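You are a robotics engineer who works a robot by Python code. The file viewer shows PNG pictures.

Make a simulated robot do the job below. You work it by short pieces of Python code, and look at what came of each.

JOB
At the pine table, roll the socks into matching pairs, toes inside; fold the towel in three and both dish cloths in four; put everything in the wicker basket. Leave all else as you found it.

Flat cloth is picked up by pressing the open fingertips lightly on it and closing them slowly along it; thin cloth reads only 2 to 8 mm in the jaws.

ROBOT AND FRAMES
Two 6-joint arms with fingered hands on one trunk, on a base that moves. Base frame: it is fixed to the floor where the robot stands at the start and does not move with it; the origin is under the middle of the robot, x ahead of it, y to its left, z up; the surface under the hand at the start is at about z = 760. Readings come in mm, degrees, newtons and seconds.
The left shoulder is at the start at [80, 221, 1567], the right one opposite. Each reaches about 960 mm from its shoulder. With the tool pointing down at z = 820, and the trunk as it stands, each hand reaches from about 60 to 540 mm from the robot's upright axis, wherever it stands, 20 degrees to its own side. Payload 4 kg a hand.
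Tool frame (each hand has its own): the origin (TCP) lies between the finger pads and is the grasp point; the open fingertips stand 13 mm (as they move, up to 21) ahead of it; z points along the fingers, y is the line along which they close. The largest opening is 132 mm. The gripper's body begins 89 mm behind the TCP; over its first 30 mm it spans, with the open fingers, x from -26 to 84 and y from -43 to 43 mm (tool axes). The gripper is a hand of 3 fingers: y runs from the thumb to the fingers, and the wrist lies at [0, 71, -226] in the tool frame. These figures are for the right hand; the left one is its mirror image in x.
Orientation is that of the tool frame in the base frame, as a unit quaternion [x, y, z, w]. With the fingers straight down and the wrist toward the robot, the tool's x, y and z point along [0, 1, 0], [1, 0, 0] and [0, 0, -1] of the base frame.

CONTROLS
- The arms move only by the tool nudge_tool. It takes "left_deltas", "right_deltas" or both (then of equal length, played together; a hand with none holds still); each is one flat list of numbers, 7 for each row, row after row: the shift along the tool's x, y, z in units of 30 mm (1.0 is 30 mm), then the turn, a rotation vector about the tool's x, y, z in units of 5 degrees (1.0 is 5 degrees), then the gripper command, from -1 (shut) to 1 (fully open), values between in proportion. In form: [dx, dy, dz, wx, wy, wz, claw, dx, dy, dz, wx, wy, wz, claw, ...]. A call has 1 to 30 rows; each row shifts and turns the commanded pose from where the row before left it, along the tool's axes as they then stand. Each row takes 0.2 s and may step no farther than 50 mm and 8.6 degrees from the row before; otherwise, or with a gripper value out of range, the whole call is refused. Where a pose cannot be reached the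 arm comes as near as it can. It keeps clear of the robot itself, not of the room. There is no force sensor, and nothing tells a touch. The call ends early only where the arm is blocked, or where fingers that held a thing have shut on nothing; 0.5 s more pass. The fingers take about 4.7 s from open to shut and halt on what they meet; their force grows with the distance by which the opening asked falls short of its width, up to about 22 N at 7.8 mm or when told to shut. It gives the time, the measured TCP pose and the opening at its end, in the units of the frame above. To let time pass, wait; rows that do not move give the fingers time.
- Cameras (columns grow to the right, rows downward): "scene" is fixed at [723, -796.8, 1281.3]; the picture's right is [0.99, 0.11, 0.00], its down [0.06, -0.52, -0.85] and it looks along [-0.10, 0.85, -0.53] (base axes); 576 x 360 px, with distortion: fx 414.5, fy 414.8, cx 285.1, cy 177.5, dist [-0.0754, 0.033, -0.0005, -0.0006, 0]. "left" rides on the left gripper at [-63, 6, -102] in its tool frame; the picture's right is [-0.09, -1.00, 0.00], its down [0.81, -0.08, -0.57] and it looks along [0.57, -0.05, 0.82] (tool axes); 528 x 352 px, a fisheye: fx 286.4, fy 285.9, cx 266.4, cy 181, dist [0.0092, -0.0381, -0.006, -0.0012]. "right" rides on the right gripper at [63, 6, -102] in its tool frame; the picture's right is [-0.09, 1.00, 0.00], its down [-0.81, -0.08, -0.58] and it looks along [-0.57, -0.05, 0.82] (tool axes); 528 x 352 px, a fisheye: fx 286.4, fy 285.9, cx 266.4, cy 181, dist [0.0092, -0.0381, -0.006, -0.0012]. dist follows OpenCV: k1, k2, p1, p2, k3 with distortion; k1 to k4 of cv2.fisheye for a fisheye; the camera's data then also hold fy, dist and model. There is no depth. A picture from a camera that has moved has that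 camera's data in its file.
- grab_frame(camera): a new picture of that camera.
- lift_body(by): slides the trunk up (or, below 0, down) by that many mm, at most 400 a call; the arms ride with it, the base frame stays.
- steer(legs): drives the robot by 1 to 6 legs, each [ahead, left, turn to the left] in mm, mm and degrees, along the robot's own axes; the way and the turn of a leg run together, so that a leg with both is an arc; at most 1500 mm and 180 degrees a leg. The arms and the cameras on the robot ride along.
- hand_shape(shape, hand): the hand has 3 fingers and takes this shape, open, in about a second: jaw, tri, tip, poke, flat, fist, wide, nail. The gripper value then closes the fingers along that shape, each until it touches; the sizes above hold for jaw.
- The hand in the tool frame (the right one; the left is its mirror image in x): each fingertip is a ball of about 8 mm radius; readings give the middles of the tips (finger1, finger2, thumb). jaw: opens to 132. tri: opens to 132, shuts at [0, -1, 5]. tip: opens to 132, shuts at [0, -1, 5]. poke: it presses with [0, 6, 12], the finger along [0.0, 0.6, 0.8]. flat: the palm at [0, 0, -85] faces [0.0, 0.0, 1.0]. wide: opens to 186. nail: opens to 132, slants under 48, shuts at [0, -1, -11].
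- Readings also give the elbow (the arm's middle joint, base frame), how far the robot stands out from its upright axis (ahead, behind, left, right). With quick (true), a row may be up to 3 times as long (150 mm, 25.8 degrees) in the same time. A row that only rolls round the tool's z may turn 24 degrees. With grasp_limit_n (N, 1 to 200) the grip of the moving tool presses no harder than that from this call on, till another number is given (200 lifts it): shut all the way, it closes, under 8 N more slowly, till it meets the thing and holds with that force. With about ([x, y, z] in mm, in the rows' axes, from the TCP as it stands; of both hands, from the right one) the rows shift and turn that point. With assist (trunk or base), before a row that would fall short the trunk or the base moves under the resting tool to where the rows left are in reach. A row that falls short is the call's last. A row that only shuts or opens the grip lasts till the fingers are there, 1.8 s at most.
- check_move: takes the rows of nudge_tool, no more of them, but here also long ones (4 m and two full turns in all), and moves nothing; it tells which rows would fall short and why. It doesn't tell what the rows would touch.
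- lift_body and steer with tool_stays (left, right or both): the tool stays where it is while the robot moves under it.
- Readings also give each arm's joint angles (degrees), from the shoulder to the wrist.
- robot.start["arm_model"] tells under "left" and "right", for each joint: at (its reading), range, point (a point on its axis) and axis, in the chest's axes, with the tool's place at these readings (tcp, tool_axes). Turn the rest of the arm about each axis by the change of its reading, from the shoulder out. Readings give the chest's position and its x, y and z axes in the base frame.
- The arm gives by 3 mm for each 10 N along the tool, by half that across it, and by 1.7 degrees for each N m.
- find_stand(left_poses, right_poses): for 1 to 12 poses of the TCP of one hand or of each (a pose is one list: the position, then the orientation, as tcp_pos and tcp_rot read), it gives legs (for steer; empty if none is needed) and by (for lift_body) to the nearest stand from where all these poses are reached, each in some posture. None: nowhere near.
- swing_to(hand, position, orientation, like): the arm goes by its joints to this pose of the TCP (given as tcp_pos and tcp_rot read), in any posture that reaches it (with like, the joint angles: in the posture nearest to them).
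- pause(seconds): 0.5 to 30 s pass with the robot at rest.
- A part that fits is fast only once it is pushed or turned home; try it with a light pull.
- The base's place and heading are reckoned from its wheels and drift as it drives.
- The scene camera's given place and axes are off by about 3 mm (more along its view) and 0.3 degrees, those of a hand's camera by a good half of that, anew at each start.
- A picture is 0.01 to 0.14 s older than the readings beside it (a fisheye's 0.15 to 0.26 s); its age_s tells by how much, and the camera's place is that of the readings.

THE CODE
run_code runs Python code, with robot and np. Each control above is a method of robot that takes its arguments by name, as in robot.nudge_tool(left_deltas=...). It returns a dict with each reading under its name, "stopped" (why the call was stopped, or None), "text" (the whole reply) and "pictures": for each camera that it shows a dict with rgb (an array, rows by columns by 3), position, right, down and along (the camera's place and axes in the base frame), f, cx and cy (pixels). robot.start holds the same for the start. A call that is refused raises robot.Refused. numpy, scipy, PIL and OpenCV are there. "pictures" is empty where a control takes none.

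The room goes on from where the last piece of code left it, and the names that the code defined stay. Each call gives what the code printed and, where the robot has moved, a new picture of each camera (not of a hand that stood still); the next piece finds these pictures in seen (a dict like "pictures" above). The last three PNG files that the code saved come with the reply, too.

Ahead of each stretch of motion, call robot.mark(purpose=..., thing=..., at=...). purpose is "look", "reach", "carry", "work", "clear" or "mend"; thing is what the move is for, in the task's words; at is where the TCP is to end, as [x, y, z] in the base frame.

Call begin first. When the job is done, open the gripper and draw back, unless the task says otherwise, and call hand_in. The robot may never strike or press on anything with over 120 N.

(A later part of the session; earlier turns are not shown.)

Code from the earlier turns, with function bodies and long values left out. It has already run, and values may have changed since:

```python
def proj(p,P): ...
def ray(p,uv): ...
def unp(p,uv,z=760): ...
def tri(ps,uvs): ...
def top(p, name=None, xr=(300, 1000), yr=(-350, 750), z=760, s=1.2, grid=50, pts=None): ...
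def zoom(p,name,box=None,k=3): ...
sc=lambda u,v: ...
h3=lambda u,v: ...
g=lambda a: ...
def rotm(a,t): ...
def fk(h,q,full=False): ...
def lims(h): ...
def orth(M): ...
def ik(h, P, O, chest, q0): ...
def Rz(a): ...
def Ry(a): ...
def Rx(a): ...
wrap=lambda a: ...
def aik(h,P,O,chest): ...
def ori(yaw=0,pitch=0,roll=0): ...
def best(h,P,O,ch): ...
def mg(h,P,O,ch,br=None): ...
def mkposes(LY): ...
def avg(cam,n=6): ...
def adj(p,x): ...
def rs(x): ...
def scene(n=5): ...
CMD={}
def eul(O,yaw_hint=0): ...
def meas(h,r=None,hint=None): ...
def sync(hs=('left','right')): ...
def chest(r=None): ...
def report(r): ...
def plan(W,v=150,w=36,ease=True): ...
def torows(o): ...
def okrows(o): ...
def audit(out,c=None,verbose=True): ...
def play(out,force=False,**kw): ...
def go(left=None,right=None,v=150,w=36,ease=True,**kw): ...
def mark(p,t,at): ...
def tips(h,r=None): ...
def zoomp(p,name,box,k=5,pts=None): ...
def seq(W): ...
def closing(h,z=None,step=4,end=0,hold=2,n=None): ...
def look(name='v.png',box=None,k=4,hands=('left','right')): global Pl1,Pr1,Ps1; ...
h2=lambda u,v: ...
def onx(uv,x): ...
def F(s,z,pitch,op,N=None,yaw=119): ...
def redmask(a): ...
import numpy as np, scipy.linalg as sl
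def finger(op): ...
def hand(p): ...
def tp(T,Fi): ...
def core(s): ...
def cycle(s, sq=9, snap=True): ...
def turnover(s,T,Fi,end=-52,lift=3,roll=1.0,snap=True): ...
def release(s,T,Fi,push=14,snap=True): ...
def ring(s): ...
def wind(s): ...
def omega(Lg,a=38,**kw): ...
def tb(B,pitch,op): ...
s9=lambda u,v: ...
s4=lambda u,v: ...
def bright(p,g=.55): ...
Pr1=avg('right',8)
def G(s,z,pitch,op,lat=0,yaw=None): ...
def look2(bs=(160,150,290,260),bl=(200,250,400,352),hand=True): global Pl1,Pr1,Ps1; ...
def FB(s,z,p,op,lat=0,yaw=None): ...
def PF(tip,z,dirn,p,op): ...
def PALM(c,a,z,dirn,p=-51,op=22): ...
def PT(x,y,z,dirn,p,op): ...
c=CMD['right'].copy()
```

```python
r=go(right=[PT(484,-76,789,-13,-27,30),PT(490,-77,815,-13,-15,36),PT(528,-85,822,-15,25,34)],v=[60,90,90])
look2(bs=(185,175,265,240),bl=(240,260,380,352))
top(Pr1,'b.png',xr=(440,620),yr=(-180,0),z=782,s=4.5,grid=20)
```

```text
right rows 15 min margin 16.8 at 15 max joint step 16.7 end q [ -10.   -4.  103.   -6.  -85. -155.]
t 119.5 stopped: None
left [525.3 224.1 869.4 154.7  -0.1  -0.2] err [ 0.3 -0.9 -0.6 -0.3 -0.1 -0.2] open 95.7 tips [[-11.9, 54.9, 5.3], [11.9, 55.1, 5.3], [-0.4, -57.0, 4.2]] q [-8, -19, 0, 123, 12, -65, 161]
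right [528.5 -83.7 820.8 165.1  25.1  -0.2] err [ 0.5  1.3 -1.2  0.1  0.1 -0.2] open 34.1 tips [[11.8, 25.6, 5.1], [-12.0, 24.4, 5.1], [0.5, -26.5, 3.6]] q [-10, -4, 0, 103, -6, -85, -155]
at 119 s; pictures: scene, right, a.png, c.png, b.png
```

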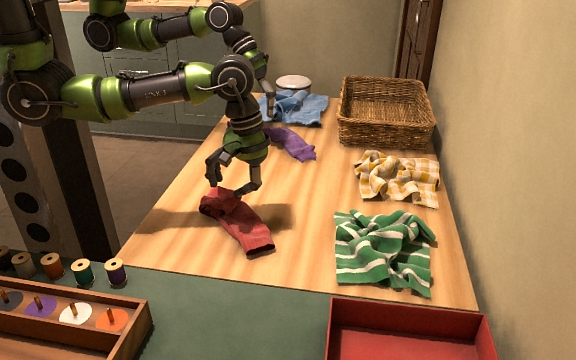

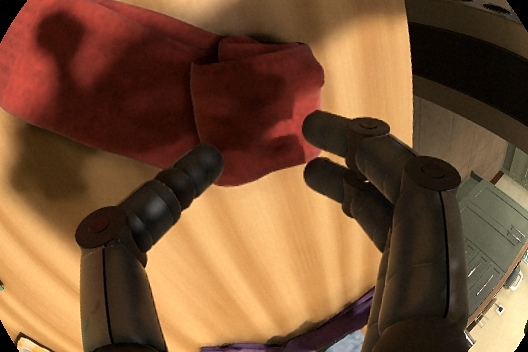

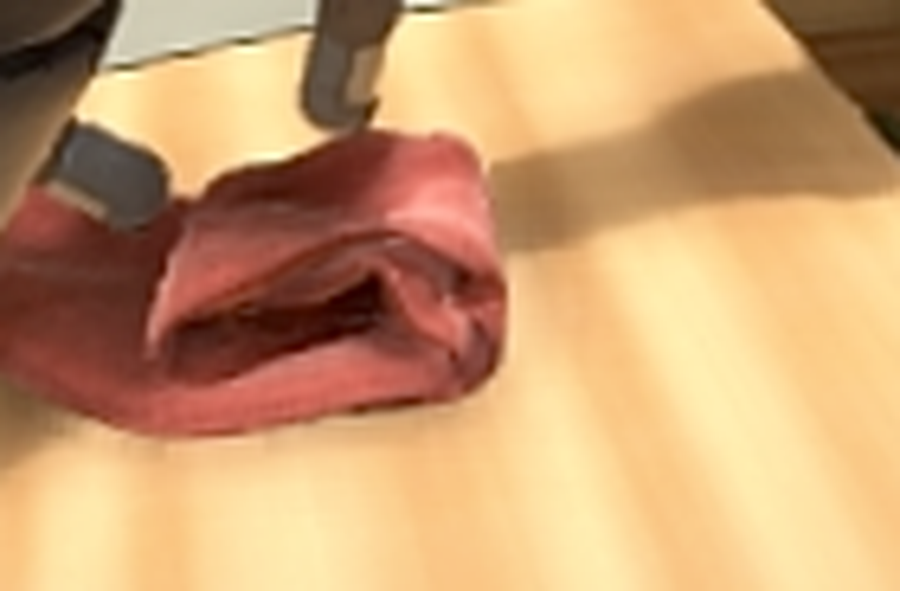

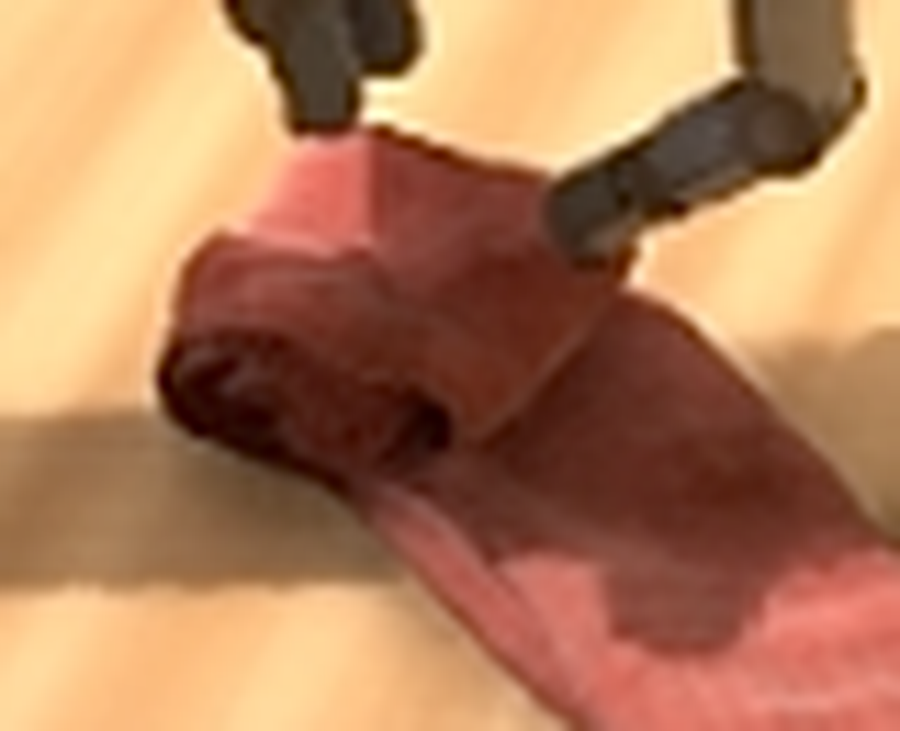

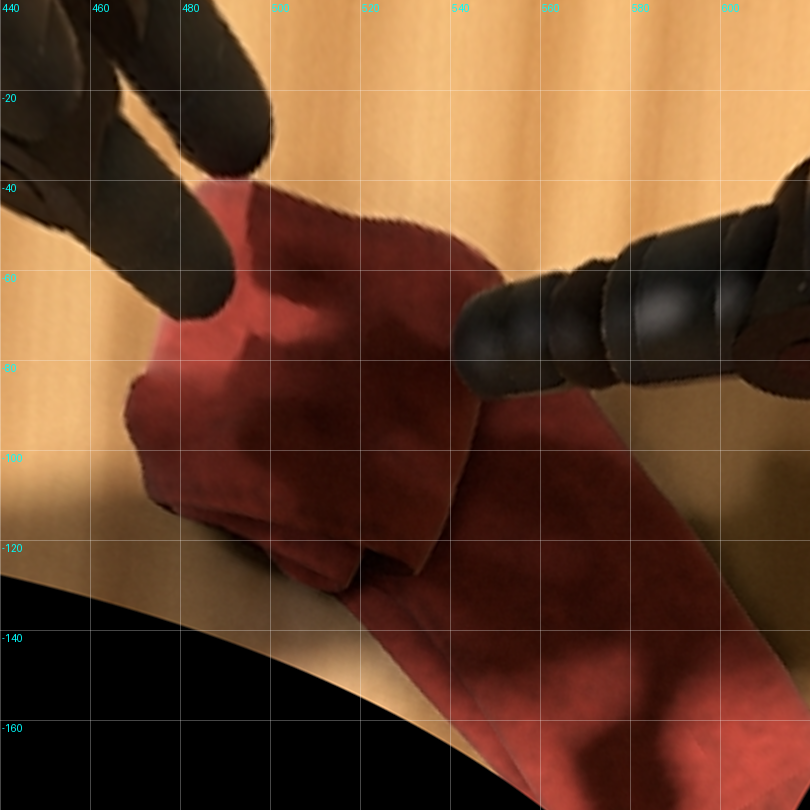

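```python
r=go(right=[PT(535,-89,800,-15,22,28),PT(535,-89,787,-15,22,28)],v=[90,60])
r=go(right=[PT(532,-88,785,-15,22,14),PT(530,-88,784,-15,22,0)],grasp_limit_n=14)
r=go(right=[PT(520,-85,815,-15,20,0),PT(488,-77,840,-15,15,0),PT(455,-68,818,-15,20,0),PT(447,-66,806,-15,30,0)],v=80)
look2(bs=(165,155,265,235),bl=(220,250,380,352))
```

```text
right rows 4 min margin 16.8 at 0 max joint step 3.5 end q [ -10.   -5.   98.   -8.  -77. -154.]
t 120.8 stopped: None
left [525.  224.2 869.5 154.7  -0.1  -0.2] err [ 0.  -0.8 -0.5 -0.3 -0.1 -0.2] open 95.7 tips [[-11.9, 54.9, 5.3], [11.9, 55.1, 5.3], [-0.4, -57.0, 4.2]] q [-8, -19, 0, 123, 12, -66, 161]
right [535.5 -87.7 786.2 165.   22.1  -0.1] err [ 0.5  1.3 -0.8 -0.   0.1 -0.1] open 27.3 tips [[12.5, 22.1, 5.2], [-11.3, 20.9, 6.1], [0.1, -22.2, 4.1]] q [-10, -5, 0, 98, -8, -77, -154]
right rows 7 min margin 17.7 at 0 max joint step 0.1 end q [ -10.   -5.   98.   -8.  -76. -154.]
t 123.6 stopped: None
left [525.2 224.2 869.4 154.7  -0.1  -0.2] err [ 0.2 -0.8 -0.6 -0.3 -0.1 -0.2] open 95.7 tips [[-11.9, 54.9, 5.3], [11.9, 55.1, 5.3], [-0.4, -57.0, 4.2]] q [-8, -19, 0, 123, 12, -66, 161]
right [529.9 -87.2 783.  165.   22.1  -0.1] err [-0.1  0.8 -1.  -0.   0.1 -0.1] open 7.5 tips [[11.5, 8.8, 4.4], [-11.9, 9.1, 3.9], [-0.2, -5.7, 1.5]] q [-10, -6, 0, 99, -8, -77, -154]
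right rows 10 min margin 18.0 at 0 max joint step 4.6 end q [ -14.  -13.  108.   -5.  -86. -150.]
t 126.1 stopped: None
left [525.5 224.2 869.3 154.7  -0.1  -0.2] err [ 0.5 -0.8 -0.7 -0.3 -0.1 -0.2] open 95.7 tips [[-11.9, 54.9, 5.3], [11.9, 55.1, 5.3], [-0.4, -57.0, 4.2]] q [-8, -19, 0, 123, 12, -66, 161]
right [447.  -66.  804.6 165.   29.8  -0.1] err [ 0.   0.  -1.4 -0.  -0.2 -0.1] open 7.3 tips [[12.8, 7.9, 4.2], [-11.9, 9.1, 3.9], [-0.2, -5.7, 1.5]] q [-15, -13, 0, 108, -5, -86, -150]
at 126 s; pictures: scene, right, a.png, b.png, c.png
```

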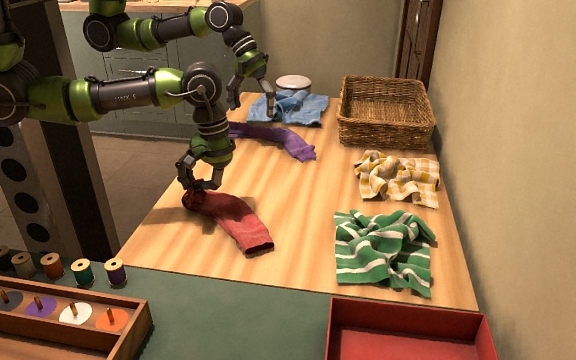

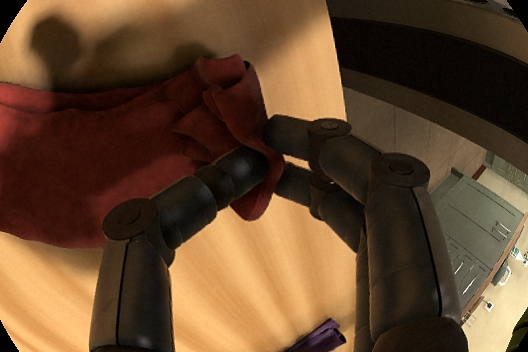

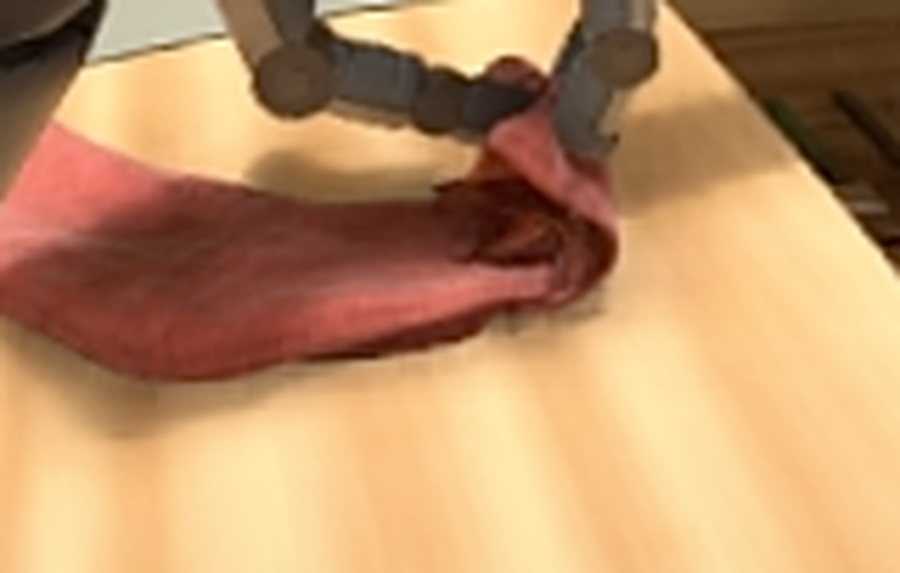

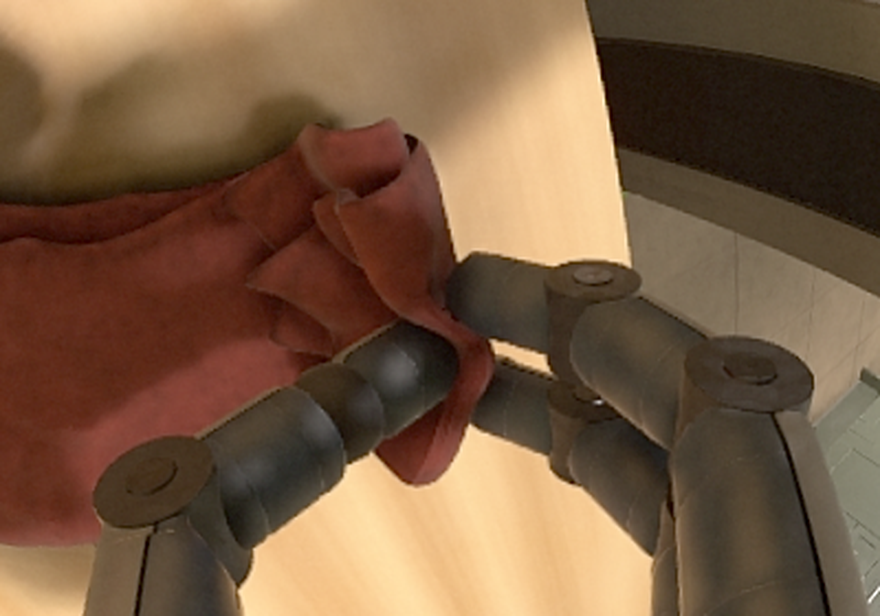

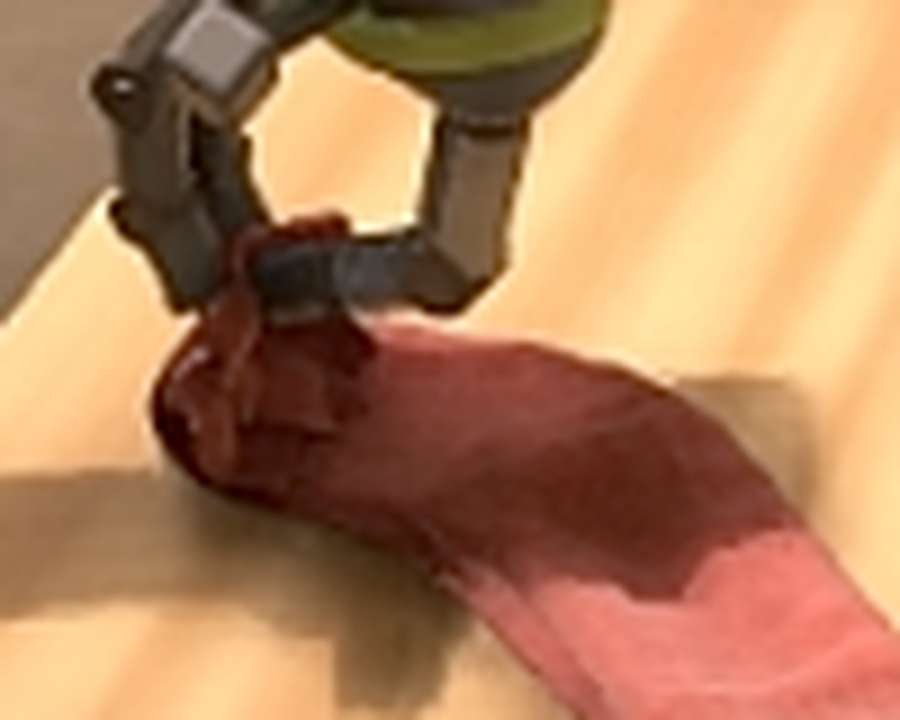

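```python
mark('work','red socks',(480,-75,792))
r=go(right=[PT(455,-68,818,-15,50,0),PT(466,-71,815,-15,64,0),PT(480,-75,798,-15,57,0),PT(480,-75,792,-15,52,0)],v=60)
look2(bs=(165,155,265,235),bl=(220,250,380,352))
```

```text
right rows 9 min margin 9.2 at 6 max joint step 9.8 end q [  -6.    4.   82.    4.  -97. -158.]
t 128.4 stopped: None
left [524.8 224.2 869.5 154.7  -0.1  -0.2] err [-0.2 -0.8 -0.5 -0.3 -0.1 -0.2] open 95.7 tips [[-11.9, 54.9, 5.3], [11.9, 55.1, 5.3], [-0.4, -57.0, 4.2]] q [-8, -19, 0, 123, 12, -66, 161]
right [479.4 -74.7 790.3 165.2  52.   -0.4] err [-0.6  0.3 -1.7  0.2 -0.  -0.4] open 7.3 tips [[12.2, 10.2, 4.0], [-11.9, 9.1, 3.9], [-0.2, -5.7, 1.5]] q [-6, 4, 0, 83, 5, -97, -158]
at 128 s; pictures: scene, right, a.png, b.png, c.png
```

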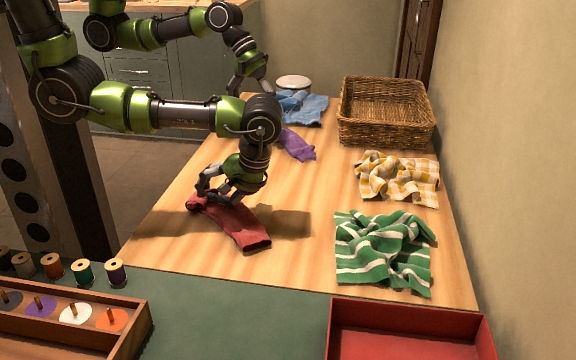

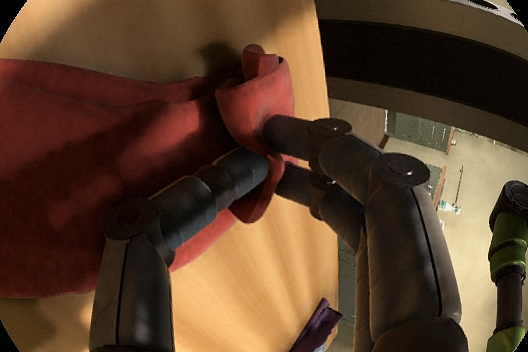

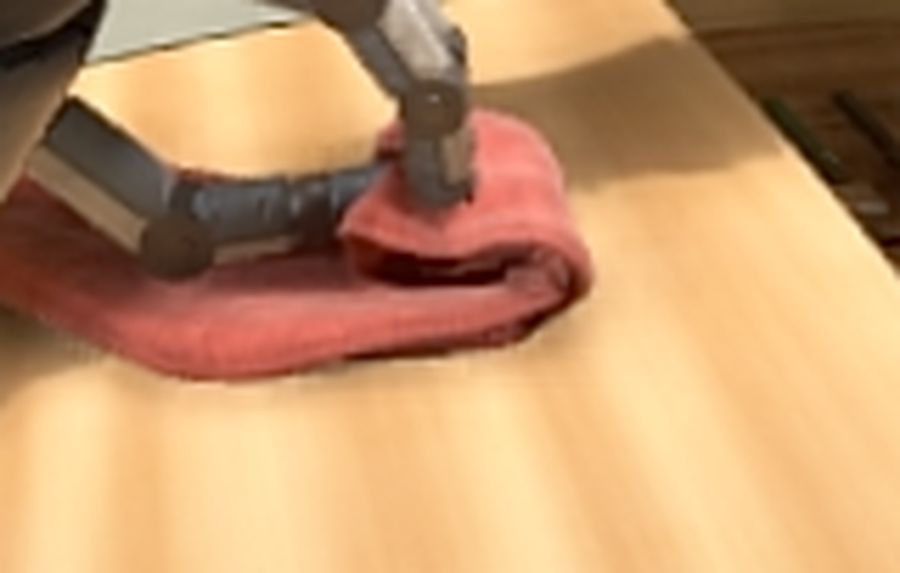

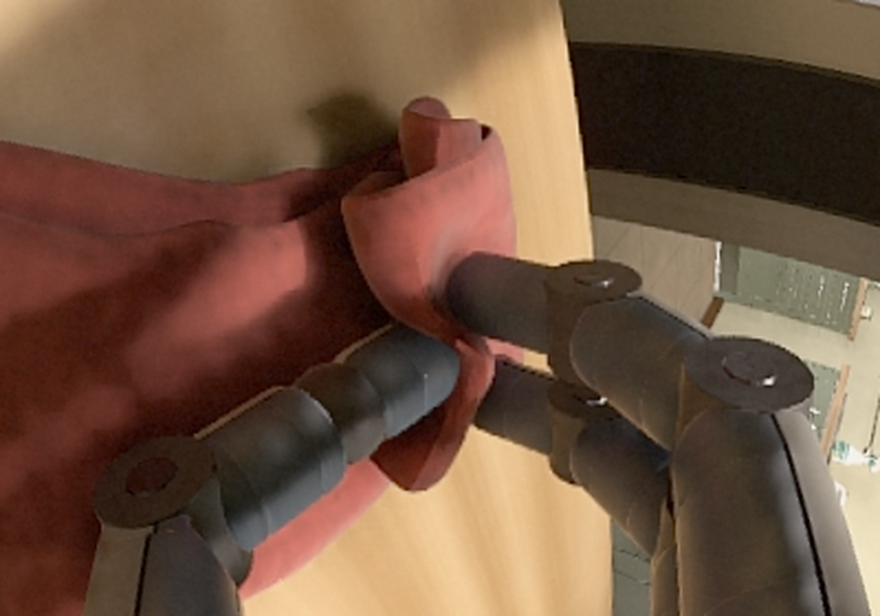

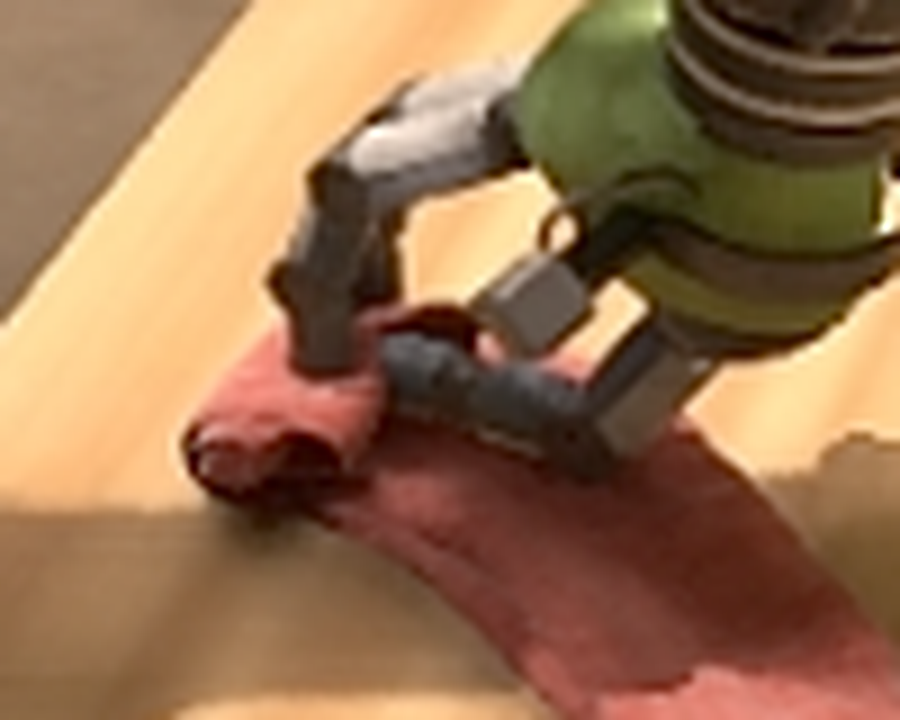

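```python
q=(471,-73)
r=go(right=[PF(q,788,-15,38,0),PF(q,783,-15,24,0),PF(q,783,-15,14,22),PF(q,785,-15,0,34),PF((468,-72),800,-15,-22,30)],v=60)
look2(bs=(165,155,265,235),bl=(220,250,380,352))
top(Pr1,'b.png',xr=(420,620),yr=(-180,0),z=778,s=4,grid=20)
```

```text
right rows 15 min margin 13.5 at 0 max joint step 11.9 end q [ -41.  -31.  113.  -61.  -57. -100.]
t 132.0 stopped: None
left [524.8 224.  869.7 154.7  -0.1  -0.4] err [-0.2 -1.  -0.3 -0.3 -0.1 -0.4] open 95.7 tips [[-11.9, 54.9, 5.3], [11.9, 55.1, 5.3], [-0.4, -57.0, 4.2]] q [-8, -19, 0, 123, 12, -66, 161]
right [486.1 -77.  812.  164.8 -22.1  -0.2] err [-0.8  0.1 -1.1 -0.2 -0.1 -0.2] open 31.7 tips [[11.4, 22.3, 4.2], [-12.6, 22.5, 4.5], [-0.3, -22.5, 2.5]] q [-42, -31, 0, 114, -61, -57, -100]
at 132 s; pictures: scene, right, a.png, c.png, b.png
```

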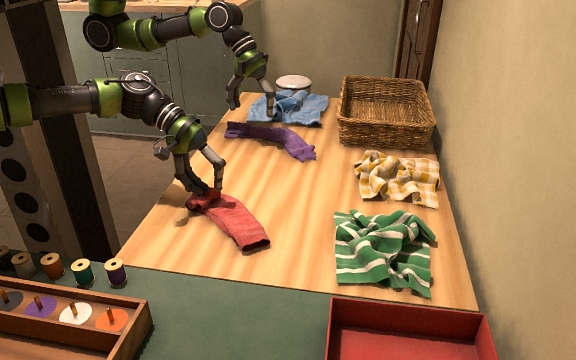

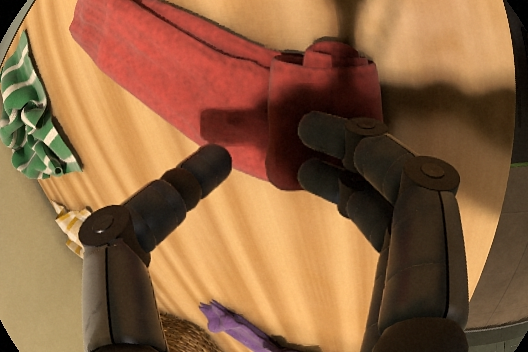

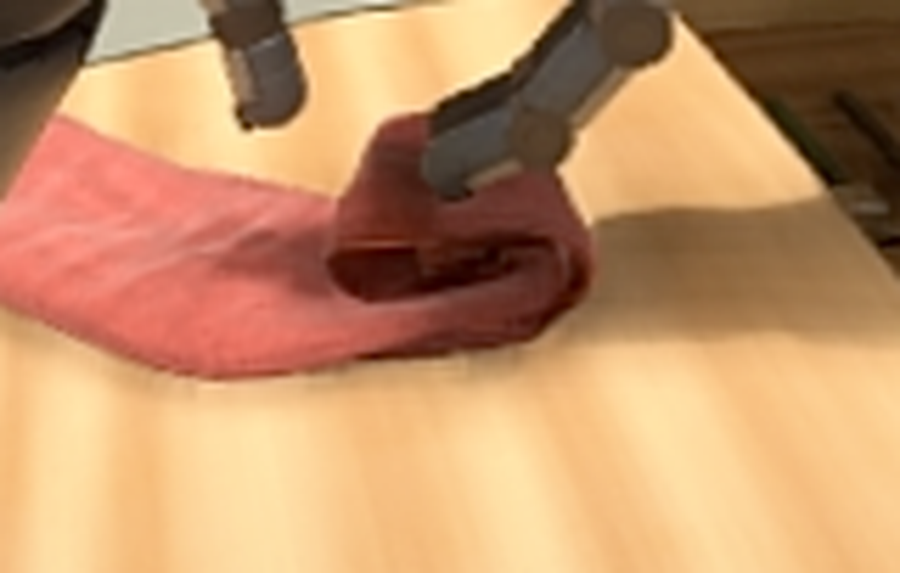

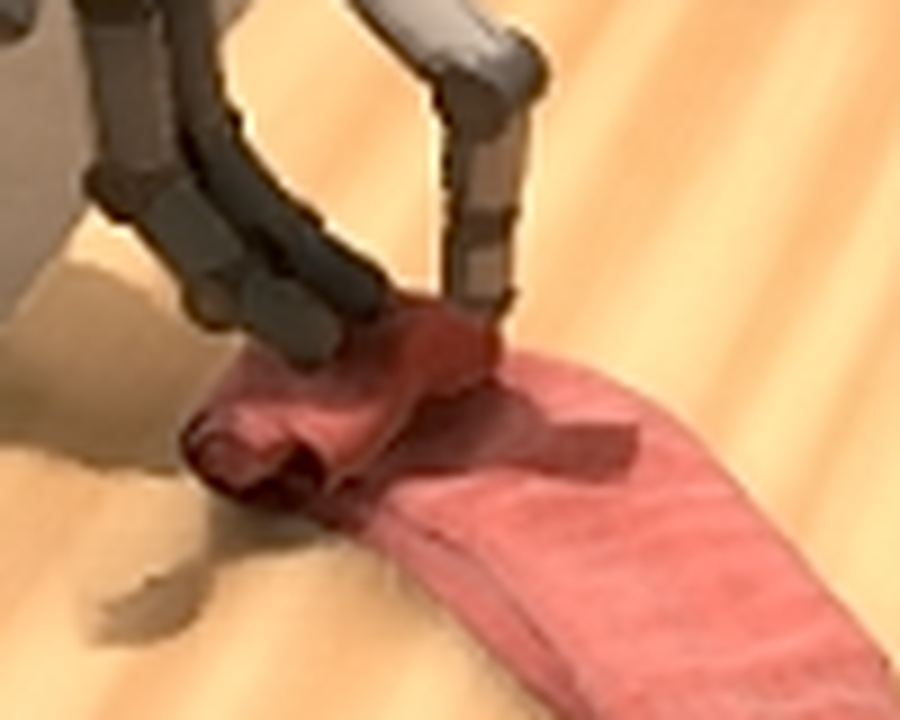

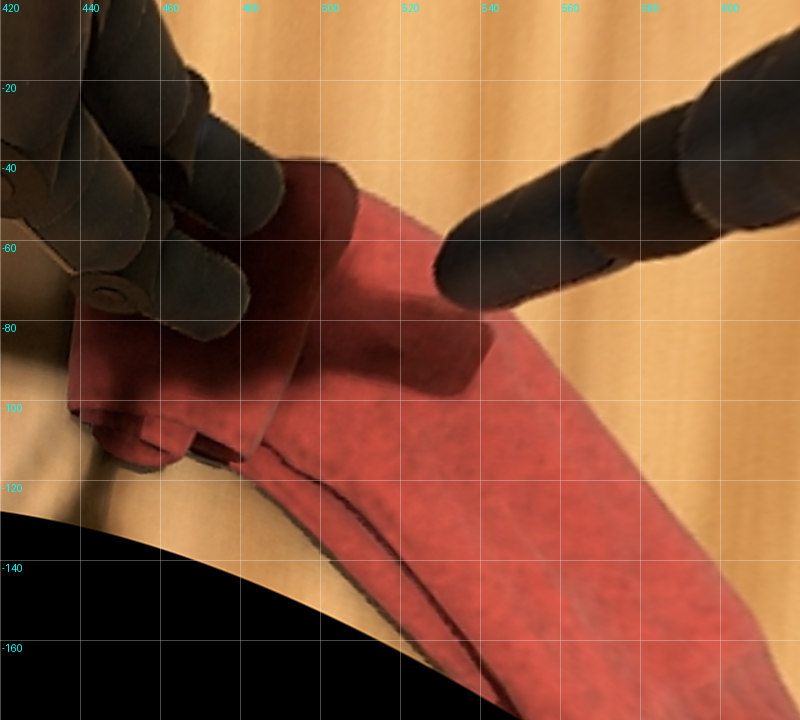

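```python
def P2(o,dirn,F_,T_):
    "o: origin xy; F_,T_: (s,z) of finger tips and thumb tip"
    d=np.array([np.cos(np.radians(dirn)),np.sin(np.radians(dirn))]);v=np.array(T_,float)-F_
    return PF(np.array(o)+d*F_[0],F_[1],dirn,-np.degrees(np.arctan2(v[1],v[0])),max(0,np.linalg.norm(v)-16))
o_=(440,-72);dn=-11
r=go(right=[P2(o_,dn,(22,801),(48,800)),P2(o_,dn,(10,801),(38,788)),P2(o_,dn,(-10,796),(34,787)),P2(o_,dn,(-11,770.5),(32,789))],v=60,w=40)
c=CMD['right'].copy()
r=go(right=[PT(c[0]+1,c[1],c[2]-1,dn,-27,15),PT(c[0]+2,c[1],c[2]-1,dn,-30,0)],grasp_limit_n=14)
r=go(right=[PT(464,-76,801,-15,0,0),PT(490,-83,812,-25,32,0),PT(513,-96,798,-35,54,0)],v=60,w=40)
look2(bs=(175,160,275,240),bl=(220,250,380,352))
```

```text
right rows 18 min margin 17.4 at 9 max joint step 14.6 end q [-51. -34. 110. -68. -59. -89.]
t 136.5 stopped: None
left [524.6 224.  869.7 154.7  -0.1  -0.4] err [-0.4 -1.  -0.3 -0.3 -0.1 -0.4] open 95.7 tips [[-11.9, 54.9, 5.3], [11.9, 55.1, 5.3], [-0.4, -57.0, 4.2]] q [-8, -19, 0, 123, 12, -66, 161]
right [447.6 -73.5 782.8 169.  -23.5  -0. ] err [-0.8  0.1 -1.4  0.  -0.2 -0. ] open 28.9 tips [[11.3, 23.2, 5.7], [-12.6, 22.7, 6.4], [0.6, -25.6, 4.5]] q [-52, -34, 0, 110, -68, -60, -88]
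right rows 7 min margin 31.8 at 2 max joint step 2.0 end q [-57. -34. 106. -76. -64. -79.]
t 138.7 stopped: None
left [524.6 223.9 869.7 154.7  -0.1  -0.4] err [-0.4 -1.1 -0.3 -0.3 -0.1 -0.4] open 95.7 tips [[-11.9, 54.9, 5.3], [11.9, 55.1, 5.3], [-0.4, -57.0, 4.2]] q [-8, -19, 0, 123, 12, -66, 161]
right [449.8 -73.5 781.8 169.  -29.7  -0.2] err [-0.6  0.1 -1.4 -0.   0.3 -0.2] open 13.8 tips [[11.7, 10.6, 3.7], [-11.8, 11.9, 3.8], [-0.3, -10.1, 0.7]] q [-58, -34, 0, 106, -76, -65, -79]
right rows 12 min margin 17.5 at 12 max joint step 15.0 end q [   3.    7.   79.    7.  -98. -148.]
t 141.7 stopped: None
left [524.9 224.1 869.6 154.7  -0.1  -0.4] err [-0.1 -0.9 -0.4 -0.3 -0.1 -0.4] open 95.7 tips [[-11.9, 54.9, 5.3], [11.9, 55.1, 5.3], [-0.4, -57.0, 4.2]] q [-8, -20, 0, 123, 12, -65, 161]
right [512.5 -95.5 796.1 144.8  54.1  -0.1] err [-0.5  0.5 -1.9 -0.2  0.1 -0.1] open 10.9 tips [[12.4, 11.8, 5.6], [-11.8, 12.0, 4.3], [0.1, -7.8, 1.0]] q [3, 6, 0, 80, 8, -98, -148]
at 142 s; pictures: scene, right, a.png, b.png, c.png
```

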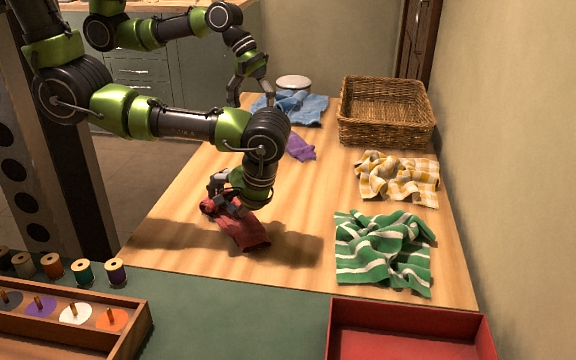

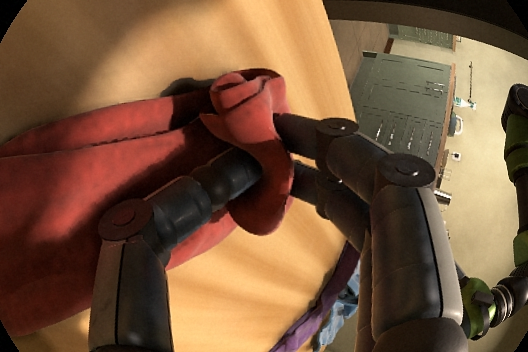

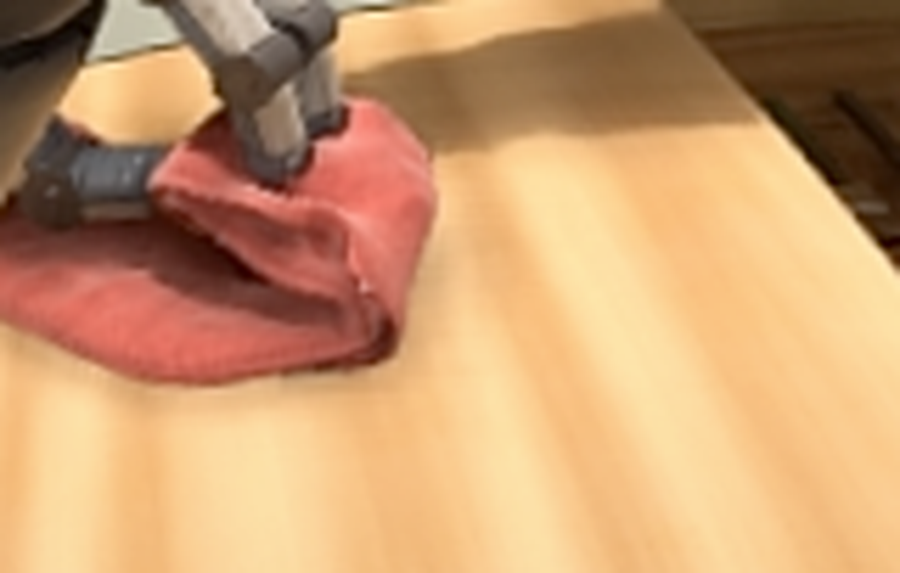

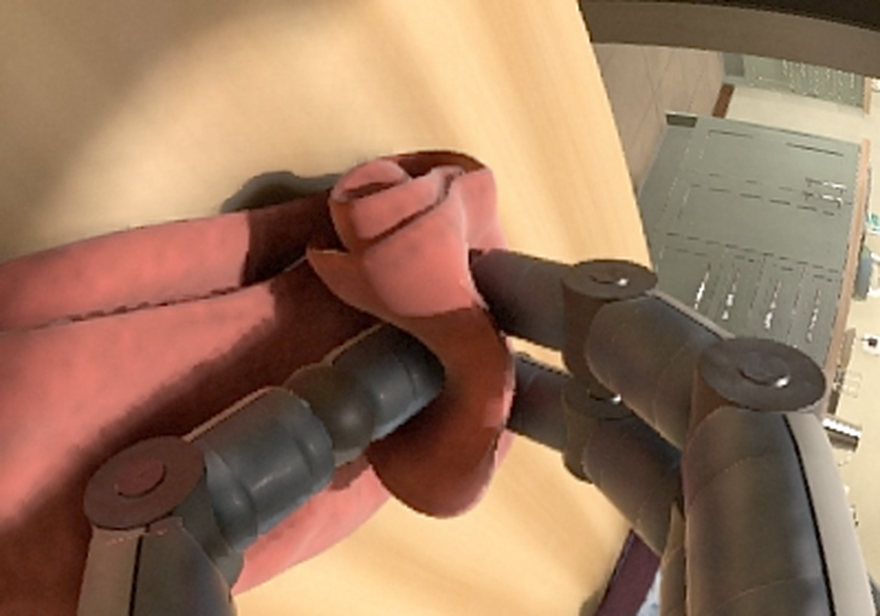

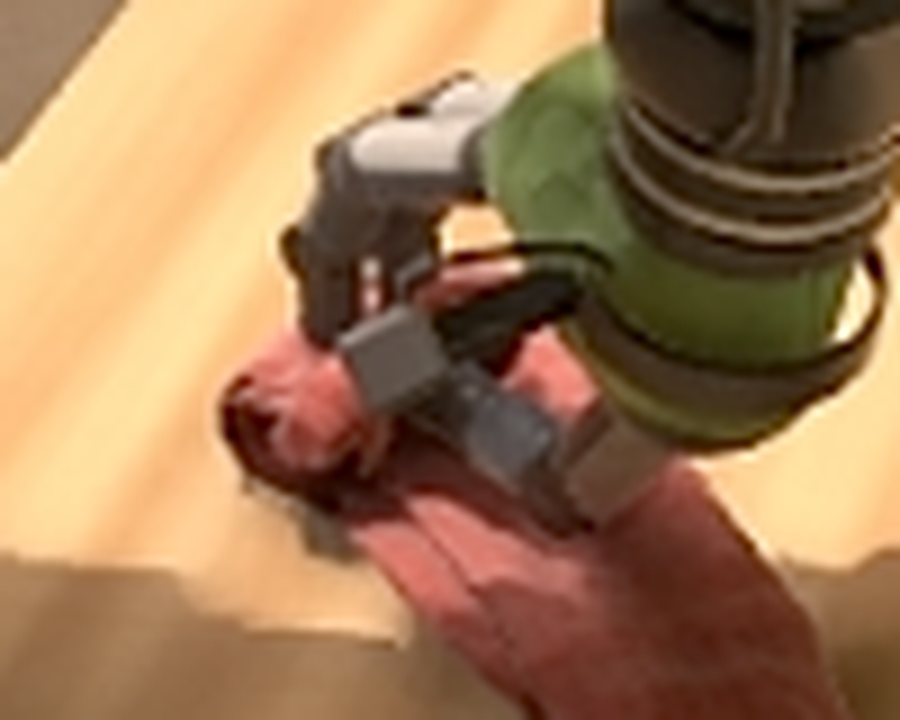

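```python
q=(505,-90);dn=-35
r=go(right=[PF(q,795,dn,38,0),PF(q,789,dn,24,0),PF(q,789,dn,14,22),PF(q,792,dn,0,36),PF((493,-82),815,dn,-14,36),PF((467,-66),808,-30,-27,34)],v=[60,60,60,60,90,90],w=40)
look2(bs=(175,160,275,240),bl=(220,250,380,352))
top(Pr1,'b.png',xr=(440,660),yr=(-240,-20),z=780,s=4,grid=20)
```

```text
right rows 16 min margin 17.4 at 0 max joint step 9.4 end q [-50. -26. 110. -68. -79. -89.]
t 145.4 stopped: None
left [524.8 223.9 869.7 154.7  -0.1  -0.4] err [-0.2 -1.1 -0.3 -0.3 -0.1 -0.4] open 95.7 tips [[-11.9, 54.9, 5.3], [11.9, 55.1, 5.3], [-0.4, -57.0, 4.2]] q [-8, -19, 0, 123, 12, -66, 161]
right [483.9 -75.9 822.  149.8 -27.1  -0.3] err [-0.5  0.1 -1.6 -0.2 -0.1 -0.3] open 32.8 tips [[11.8, 25.8, 5.9], [-11.3, 24.7, 5.0], [-0.1, -26.3, 4.8]] q [-51, -26, 0, 110, -68, -80, -88]
at 146 s; pictures: scene, right, a.png, c.png, b.png
```

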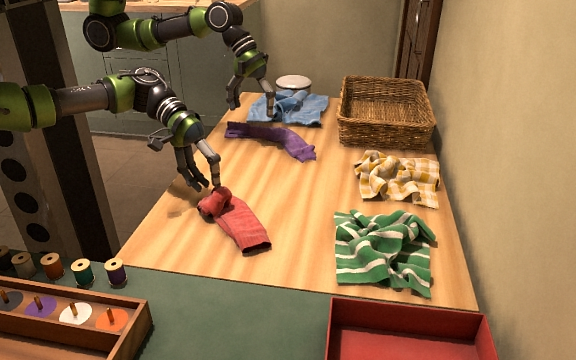

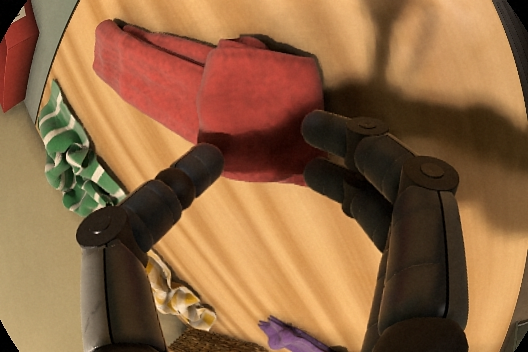

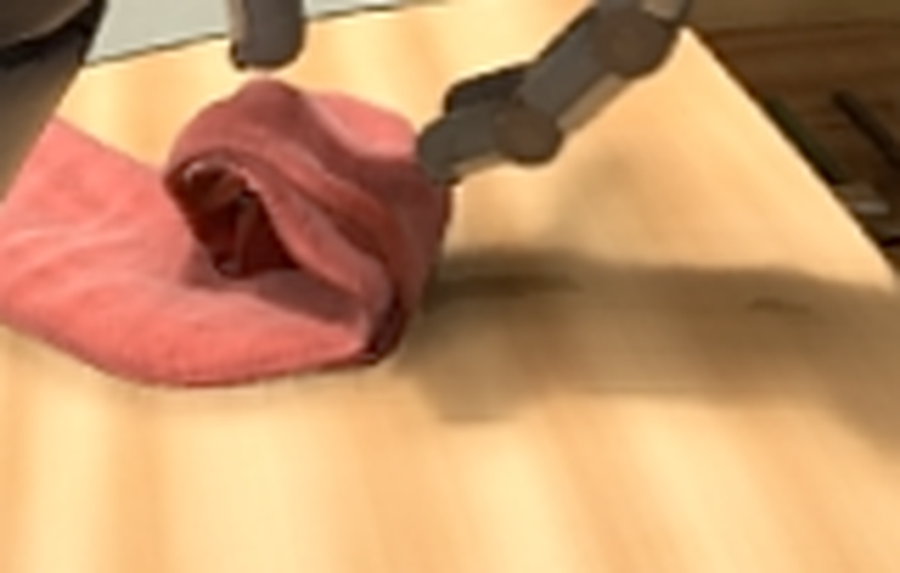

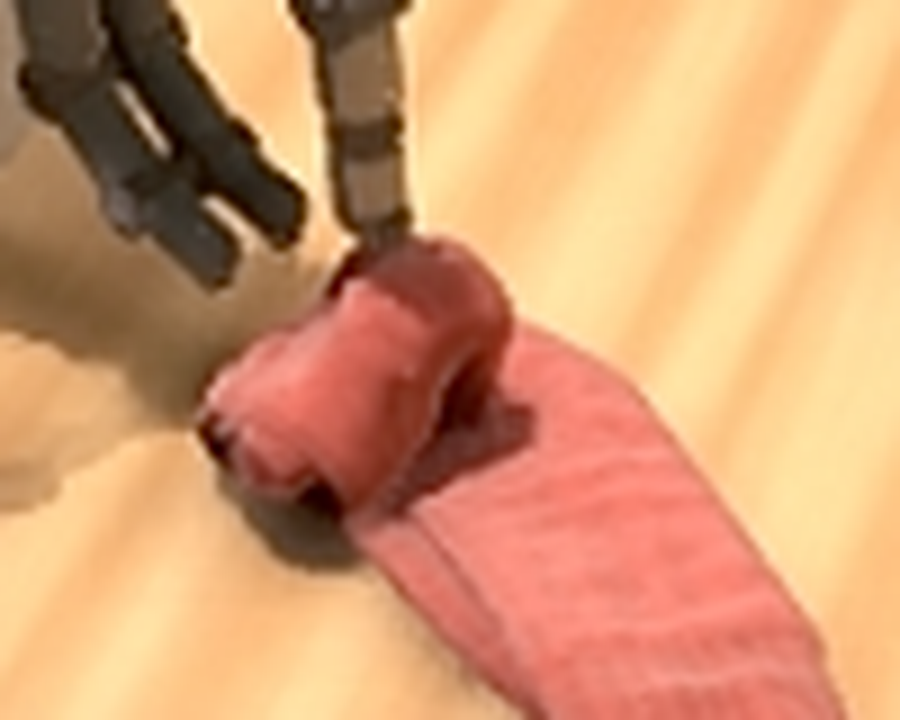

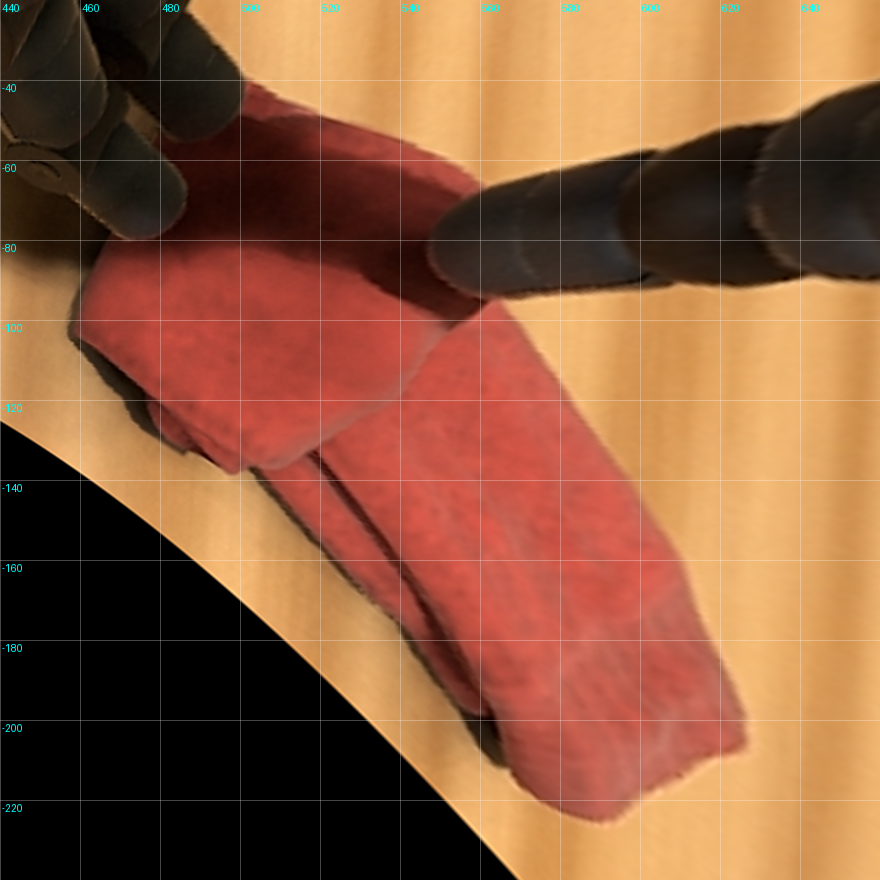

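```python
def flip(o_,dn,mid,end,dn2,Tz=795,Ts=32,zend=802,ztop=818):
    go(right=[P2(o_,dn,(-11,790),(Ts,Tz+19)),P2(o_,dn,(-10,771.5),(Ts,Tz))],v=[90,60])
    c=CMD['right'].copy();d=np.array([np.cos(np.radians(dn)),np.sin(np.radians(dn))]);p=c[:2]+2*d
    go(right=[PT(*(c[:2]+d),c[2]-1,dn,-30,c[6]/2),PT(*p,c[2]-2,dn,-30,0)],grasp_limit_n=14)
    a=p+(np.array(mid)-p)*.4
    return go(right=[PT(*a,ztop-11,dn+(dn2-dn)*.2,0,0),PT(*mid,ztop,dn+(dn2-dn)*.6,32,0),PT(*end,zend,dn2,54,0)],v=60,w=40)
r=flip((473,-75),-29,(520,-110),(545,-138),-52)
look2(bs=(185,170,285,255),bl=(220,250,380,352))
```

```text
right rows 4 min margin 36.1 at 0 max joint step 3.0 end q [-52. -25. 102. -71. -77. -81.]
t 146.8 stopped: None
left [524.8 224.1 869.6 154.7  -0.1  -0.4] err [-0.2 -0.9 -0.4 -0.3 -0.1 -0.4] open 95.7 tips [[-11.9, 54.9, 5.3], [11.9, 55.1, 5.3], [-0.4, -57.0, 4.2]] q [-8, -19, 0, 123, 12, -66, 161]
right [480.2 -78.6 786.5 150.8 -29.1   0.1] err [-0.4  0.6 -0.9 -0.2  0.2  0.1] open 31.2 tips [[11.5, 23.4, 5.8], [-12.1, 24.3, 4.3], [0.5, -25.1, 4.0]] q [-53, -25, 0, 102, -71, -78, -81]
right rows 8 min margin 37.3 at 3 max joint step 0.3 end q [-52. -25. 102. -72. -77. -80.]
t 148.9 stopped: None
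left [524.7 224.  869.6 154.7  -0.1  -0.4] err [-0.3 -1.  -0.4 -0.3 -0.1 -0.4] open 95.7 tips [[-11.9, 54.9, 5.3], [11.9, 55.1, 5.3], [-0.4, -57.0, 4.2]] q [-8, -19, 0, 123, 12, -66, 161]
right [481.9 -79.8 784.3 150.8 -30.1  -0.1] err [-0.4  0.4 -1.1 -0.2 -0.1 -0.1] open 14.3 tips [[11.4, 11.1, 2.0], [-12.7, 11.1, 3.9], [-0.1, -10.1, 1.3]] q [-53, -25, 0, 102, -72, -78, -80]
right rows 13 min margin 18.3 at 12 max joint step 10.1 end q [  13.    9.   77.    9.  -97. -140.]
t 152.1 stopped: None
left [524.9 223.9 869.6 154.7  -0.1  -0.4] err [-0.1 -1.1 -0.4 -0.3 -0.1 -0.4] open 95.7 tips [[-11.9, 54.9, 5.3], [11.9, 55.1, 5.3], [-0.4, -57.0, 4.2]] q [-8, -20, 0, 123, 12, -65, 161]
right [ 544.4 -138.1  800.3  128.    54.1   -0. ] err [-0.6 -0.1 -1.7  0.   0.1 -0. ] open 11.2 tips [[12.3, 12.7, 4.4], [-12.7, 11.1, 3.9], [0.1, -8.1, 0.5]] q [13, 8, 0, 78, 9, -97, -140]
at 152 s; pictures: scene, right, a.png, b.png, c.png
```

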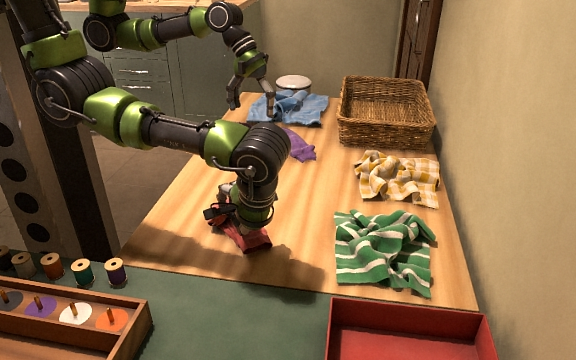

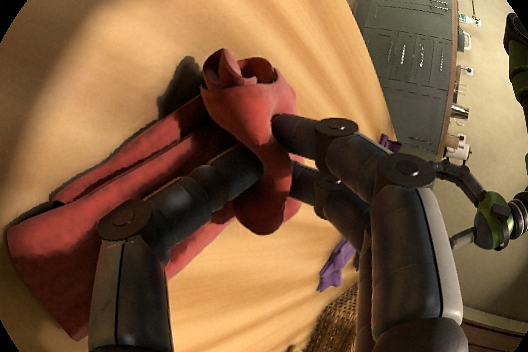

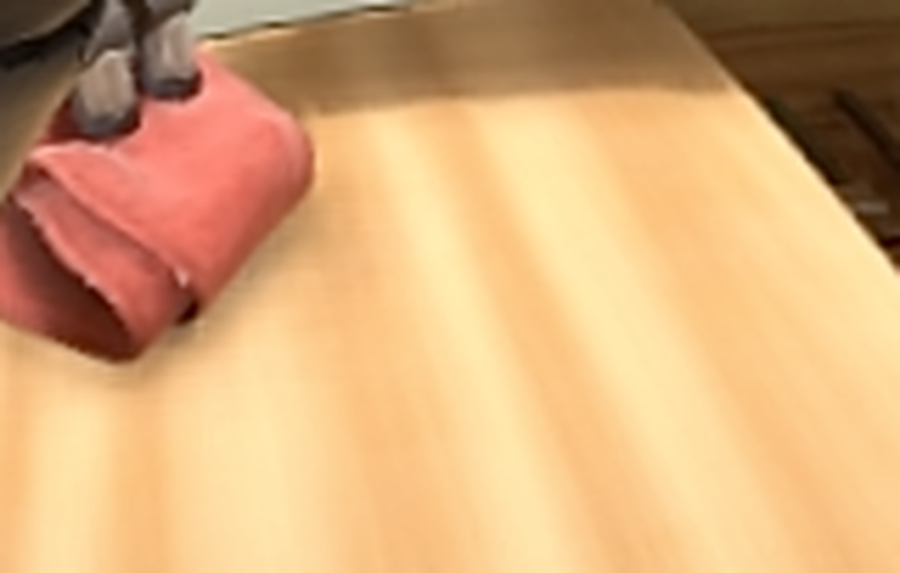

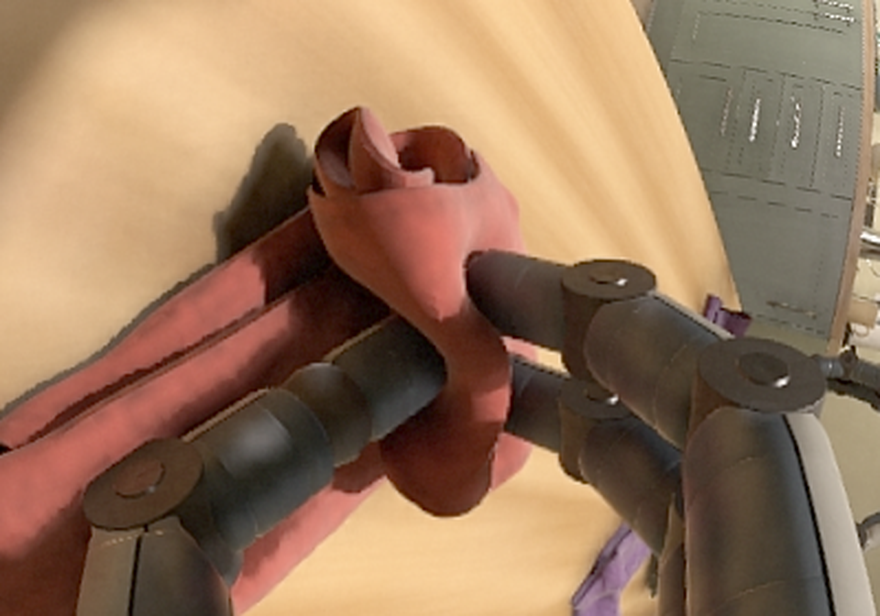

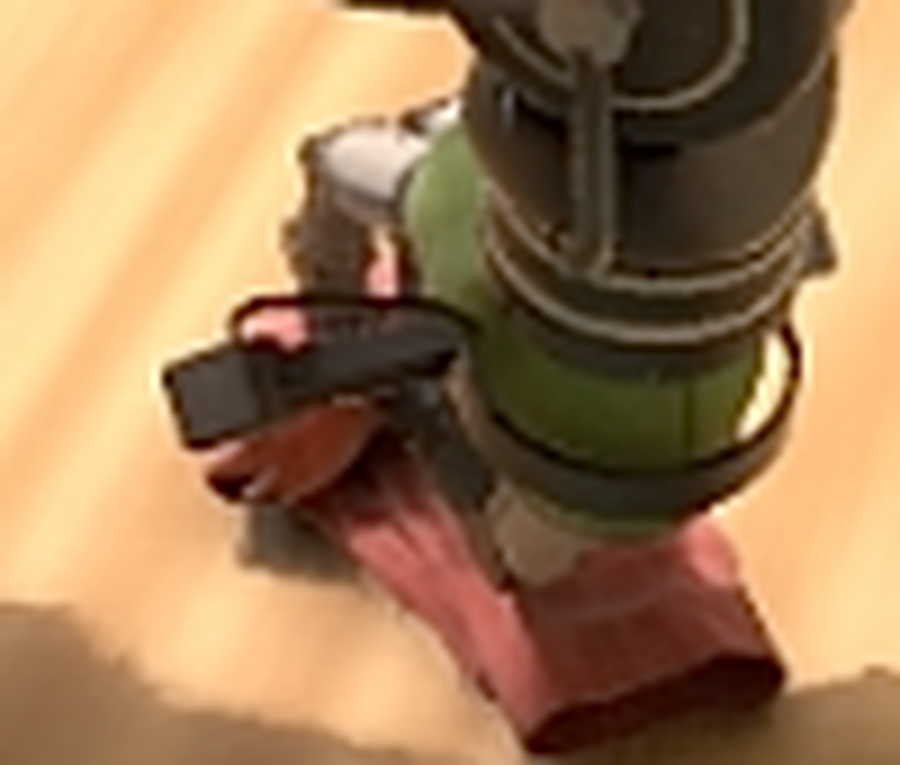

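```python
q=(548,-124);dn=-52
r=go(right=[PT(553,-131,801,dn,50,0),PF(q,798,dn,36,0),PF(q,793,dn,24,0),PF(q,793,dn,14,22),PF(q,796,dn,0,36),PF((535,-107),822,dn,-14,36),PF((505,-76),812,-48,-27,34)],v=[50,60,60,60,60,90,90],w=40)
look2(bs=(185,170,285,255),bl=(240,250,400,352))
top(Pr1,'b.png',xr=(460,680),yr=(-250,-30),z=775,s=4,grid=20)
```

```text
right rows 18 min margin 18.3 at 0 max joint step 7.3 end q [-43. -16. 104. -67. -90. -88.]
t 156.2 stopped: None
left [525.  224.2 869.5 154.7  -0.1  -0.2] err [ 0.  -0.8 -0.5 -0.3 -0.1 -0.2] open 95.7 tips [[-11.9, 54.9, 5.3], [11.9, 55.1, 5.3], [-0.4, -57.0, 4.2]] q [-8, -19, 0, 123, 12, -66, 161]
right [517.8 -90.9 826.4 131.9 -27.   -0.1] err [-0.6  0.  -1.2 -0.1 -0.  -0.1] open 34.8 tips [[12.5, 26.4, 5.5], [-11.4, 26.1, 5.3], [-0.8, -27.1, 4.3]] q [-43, -16, 0, 104, -67, -90, -87]
at 156 s; pictures: scene, right, a.png, c.png, b.png
```

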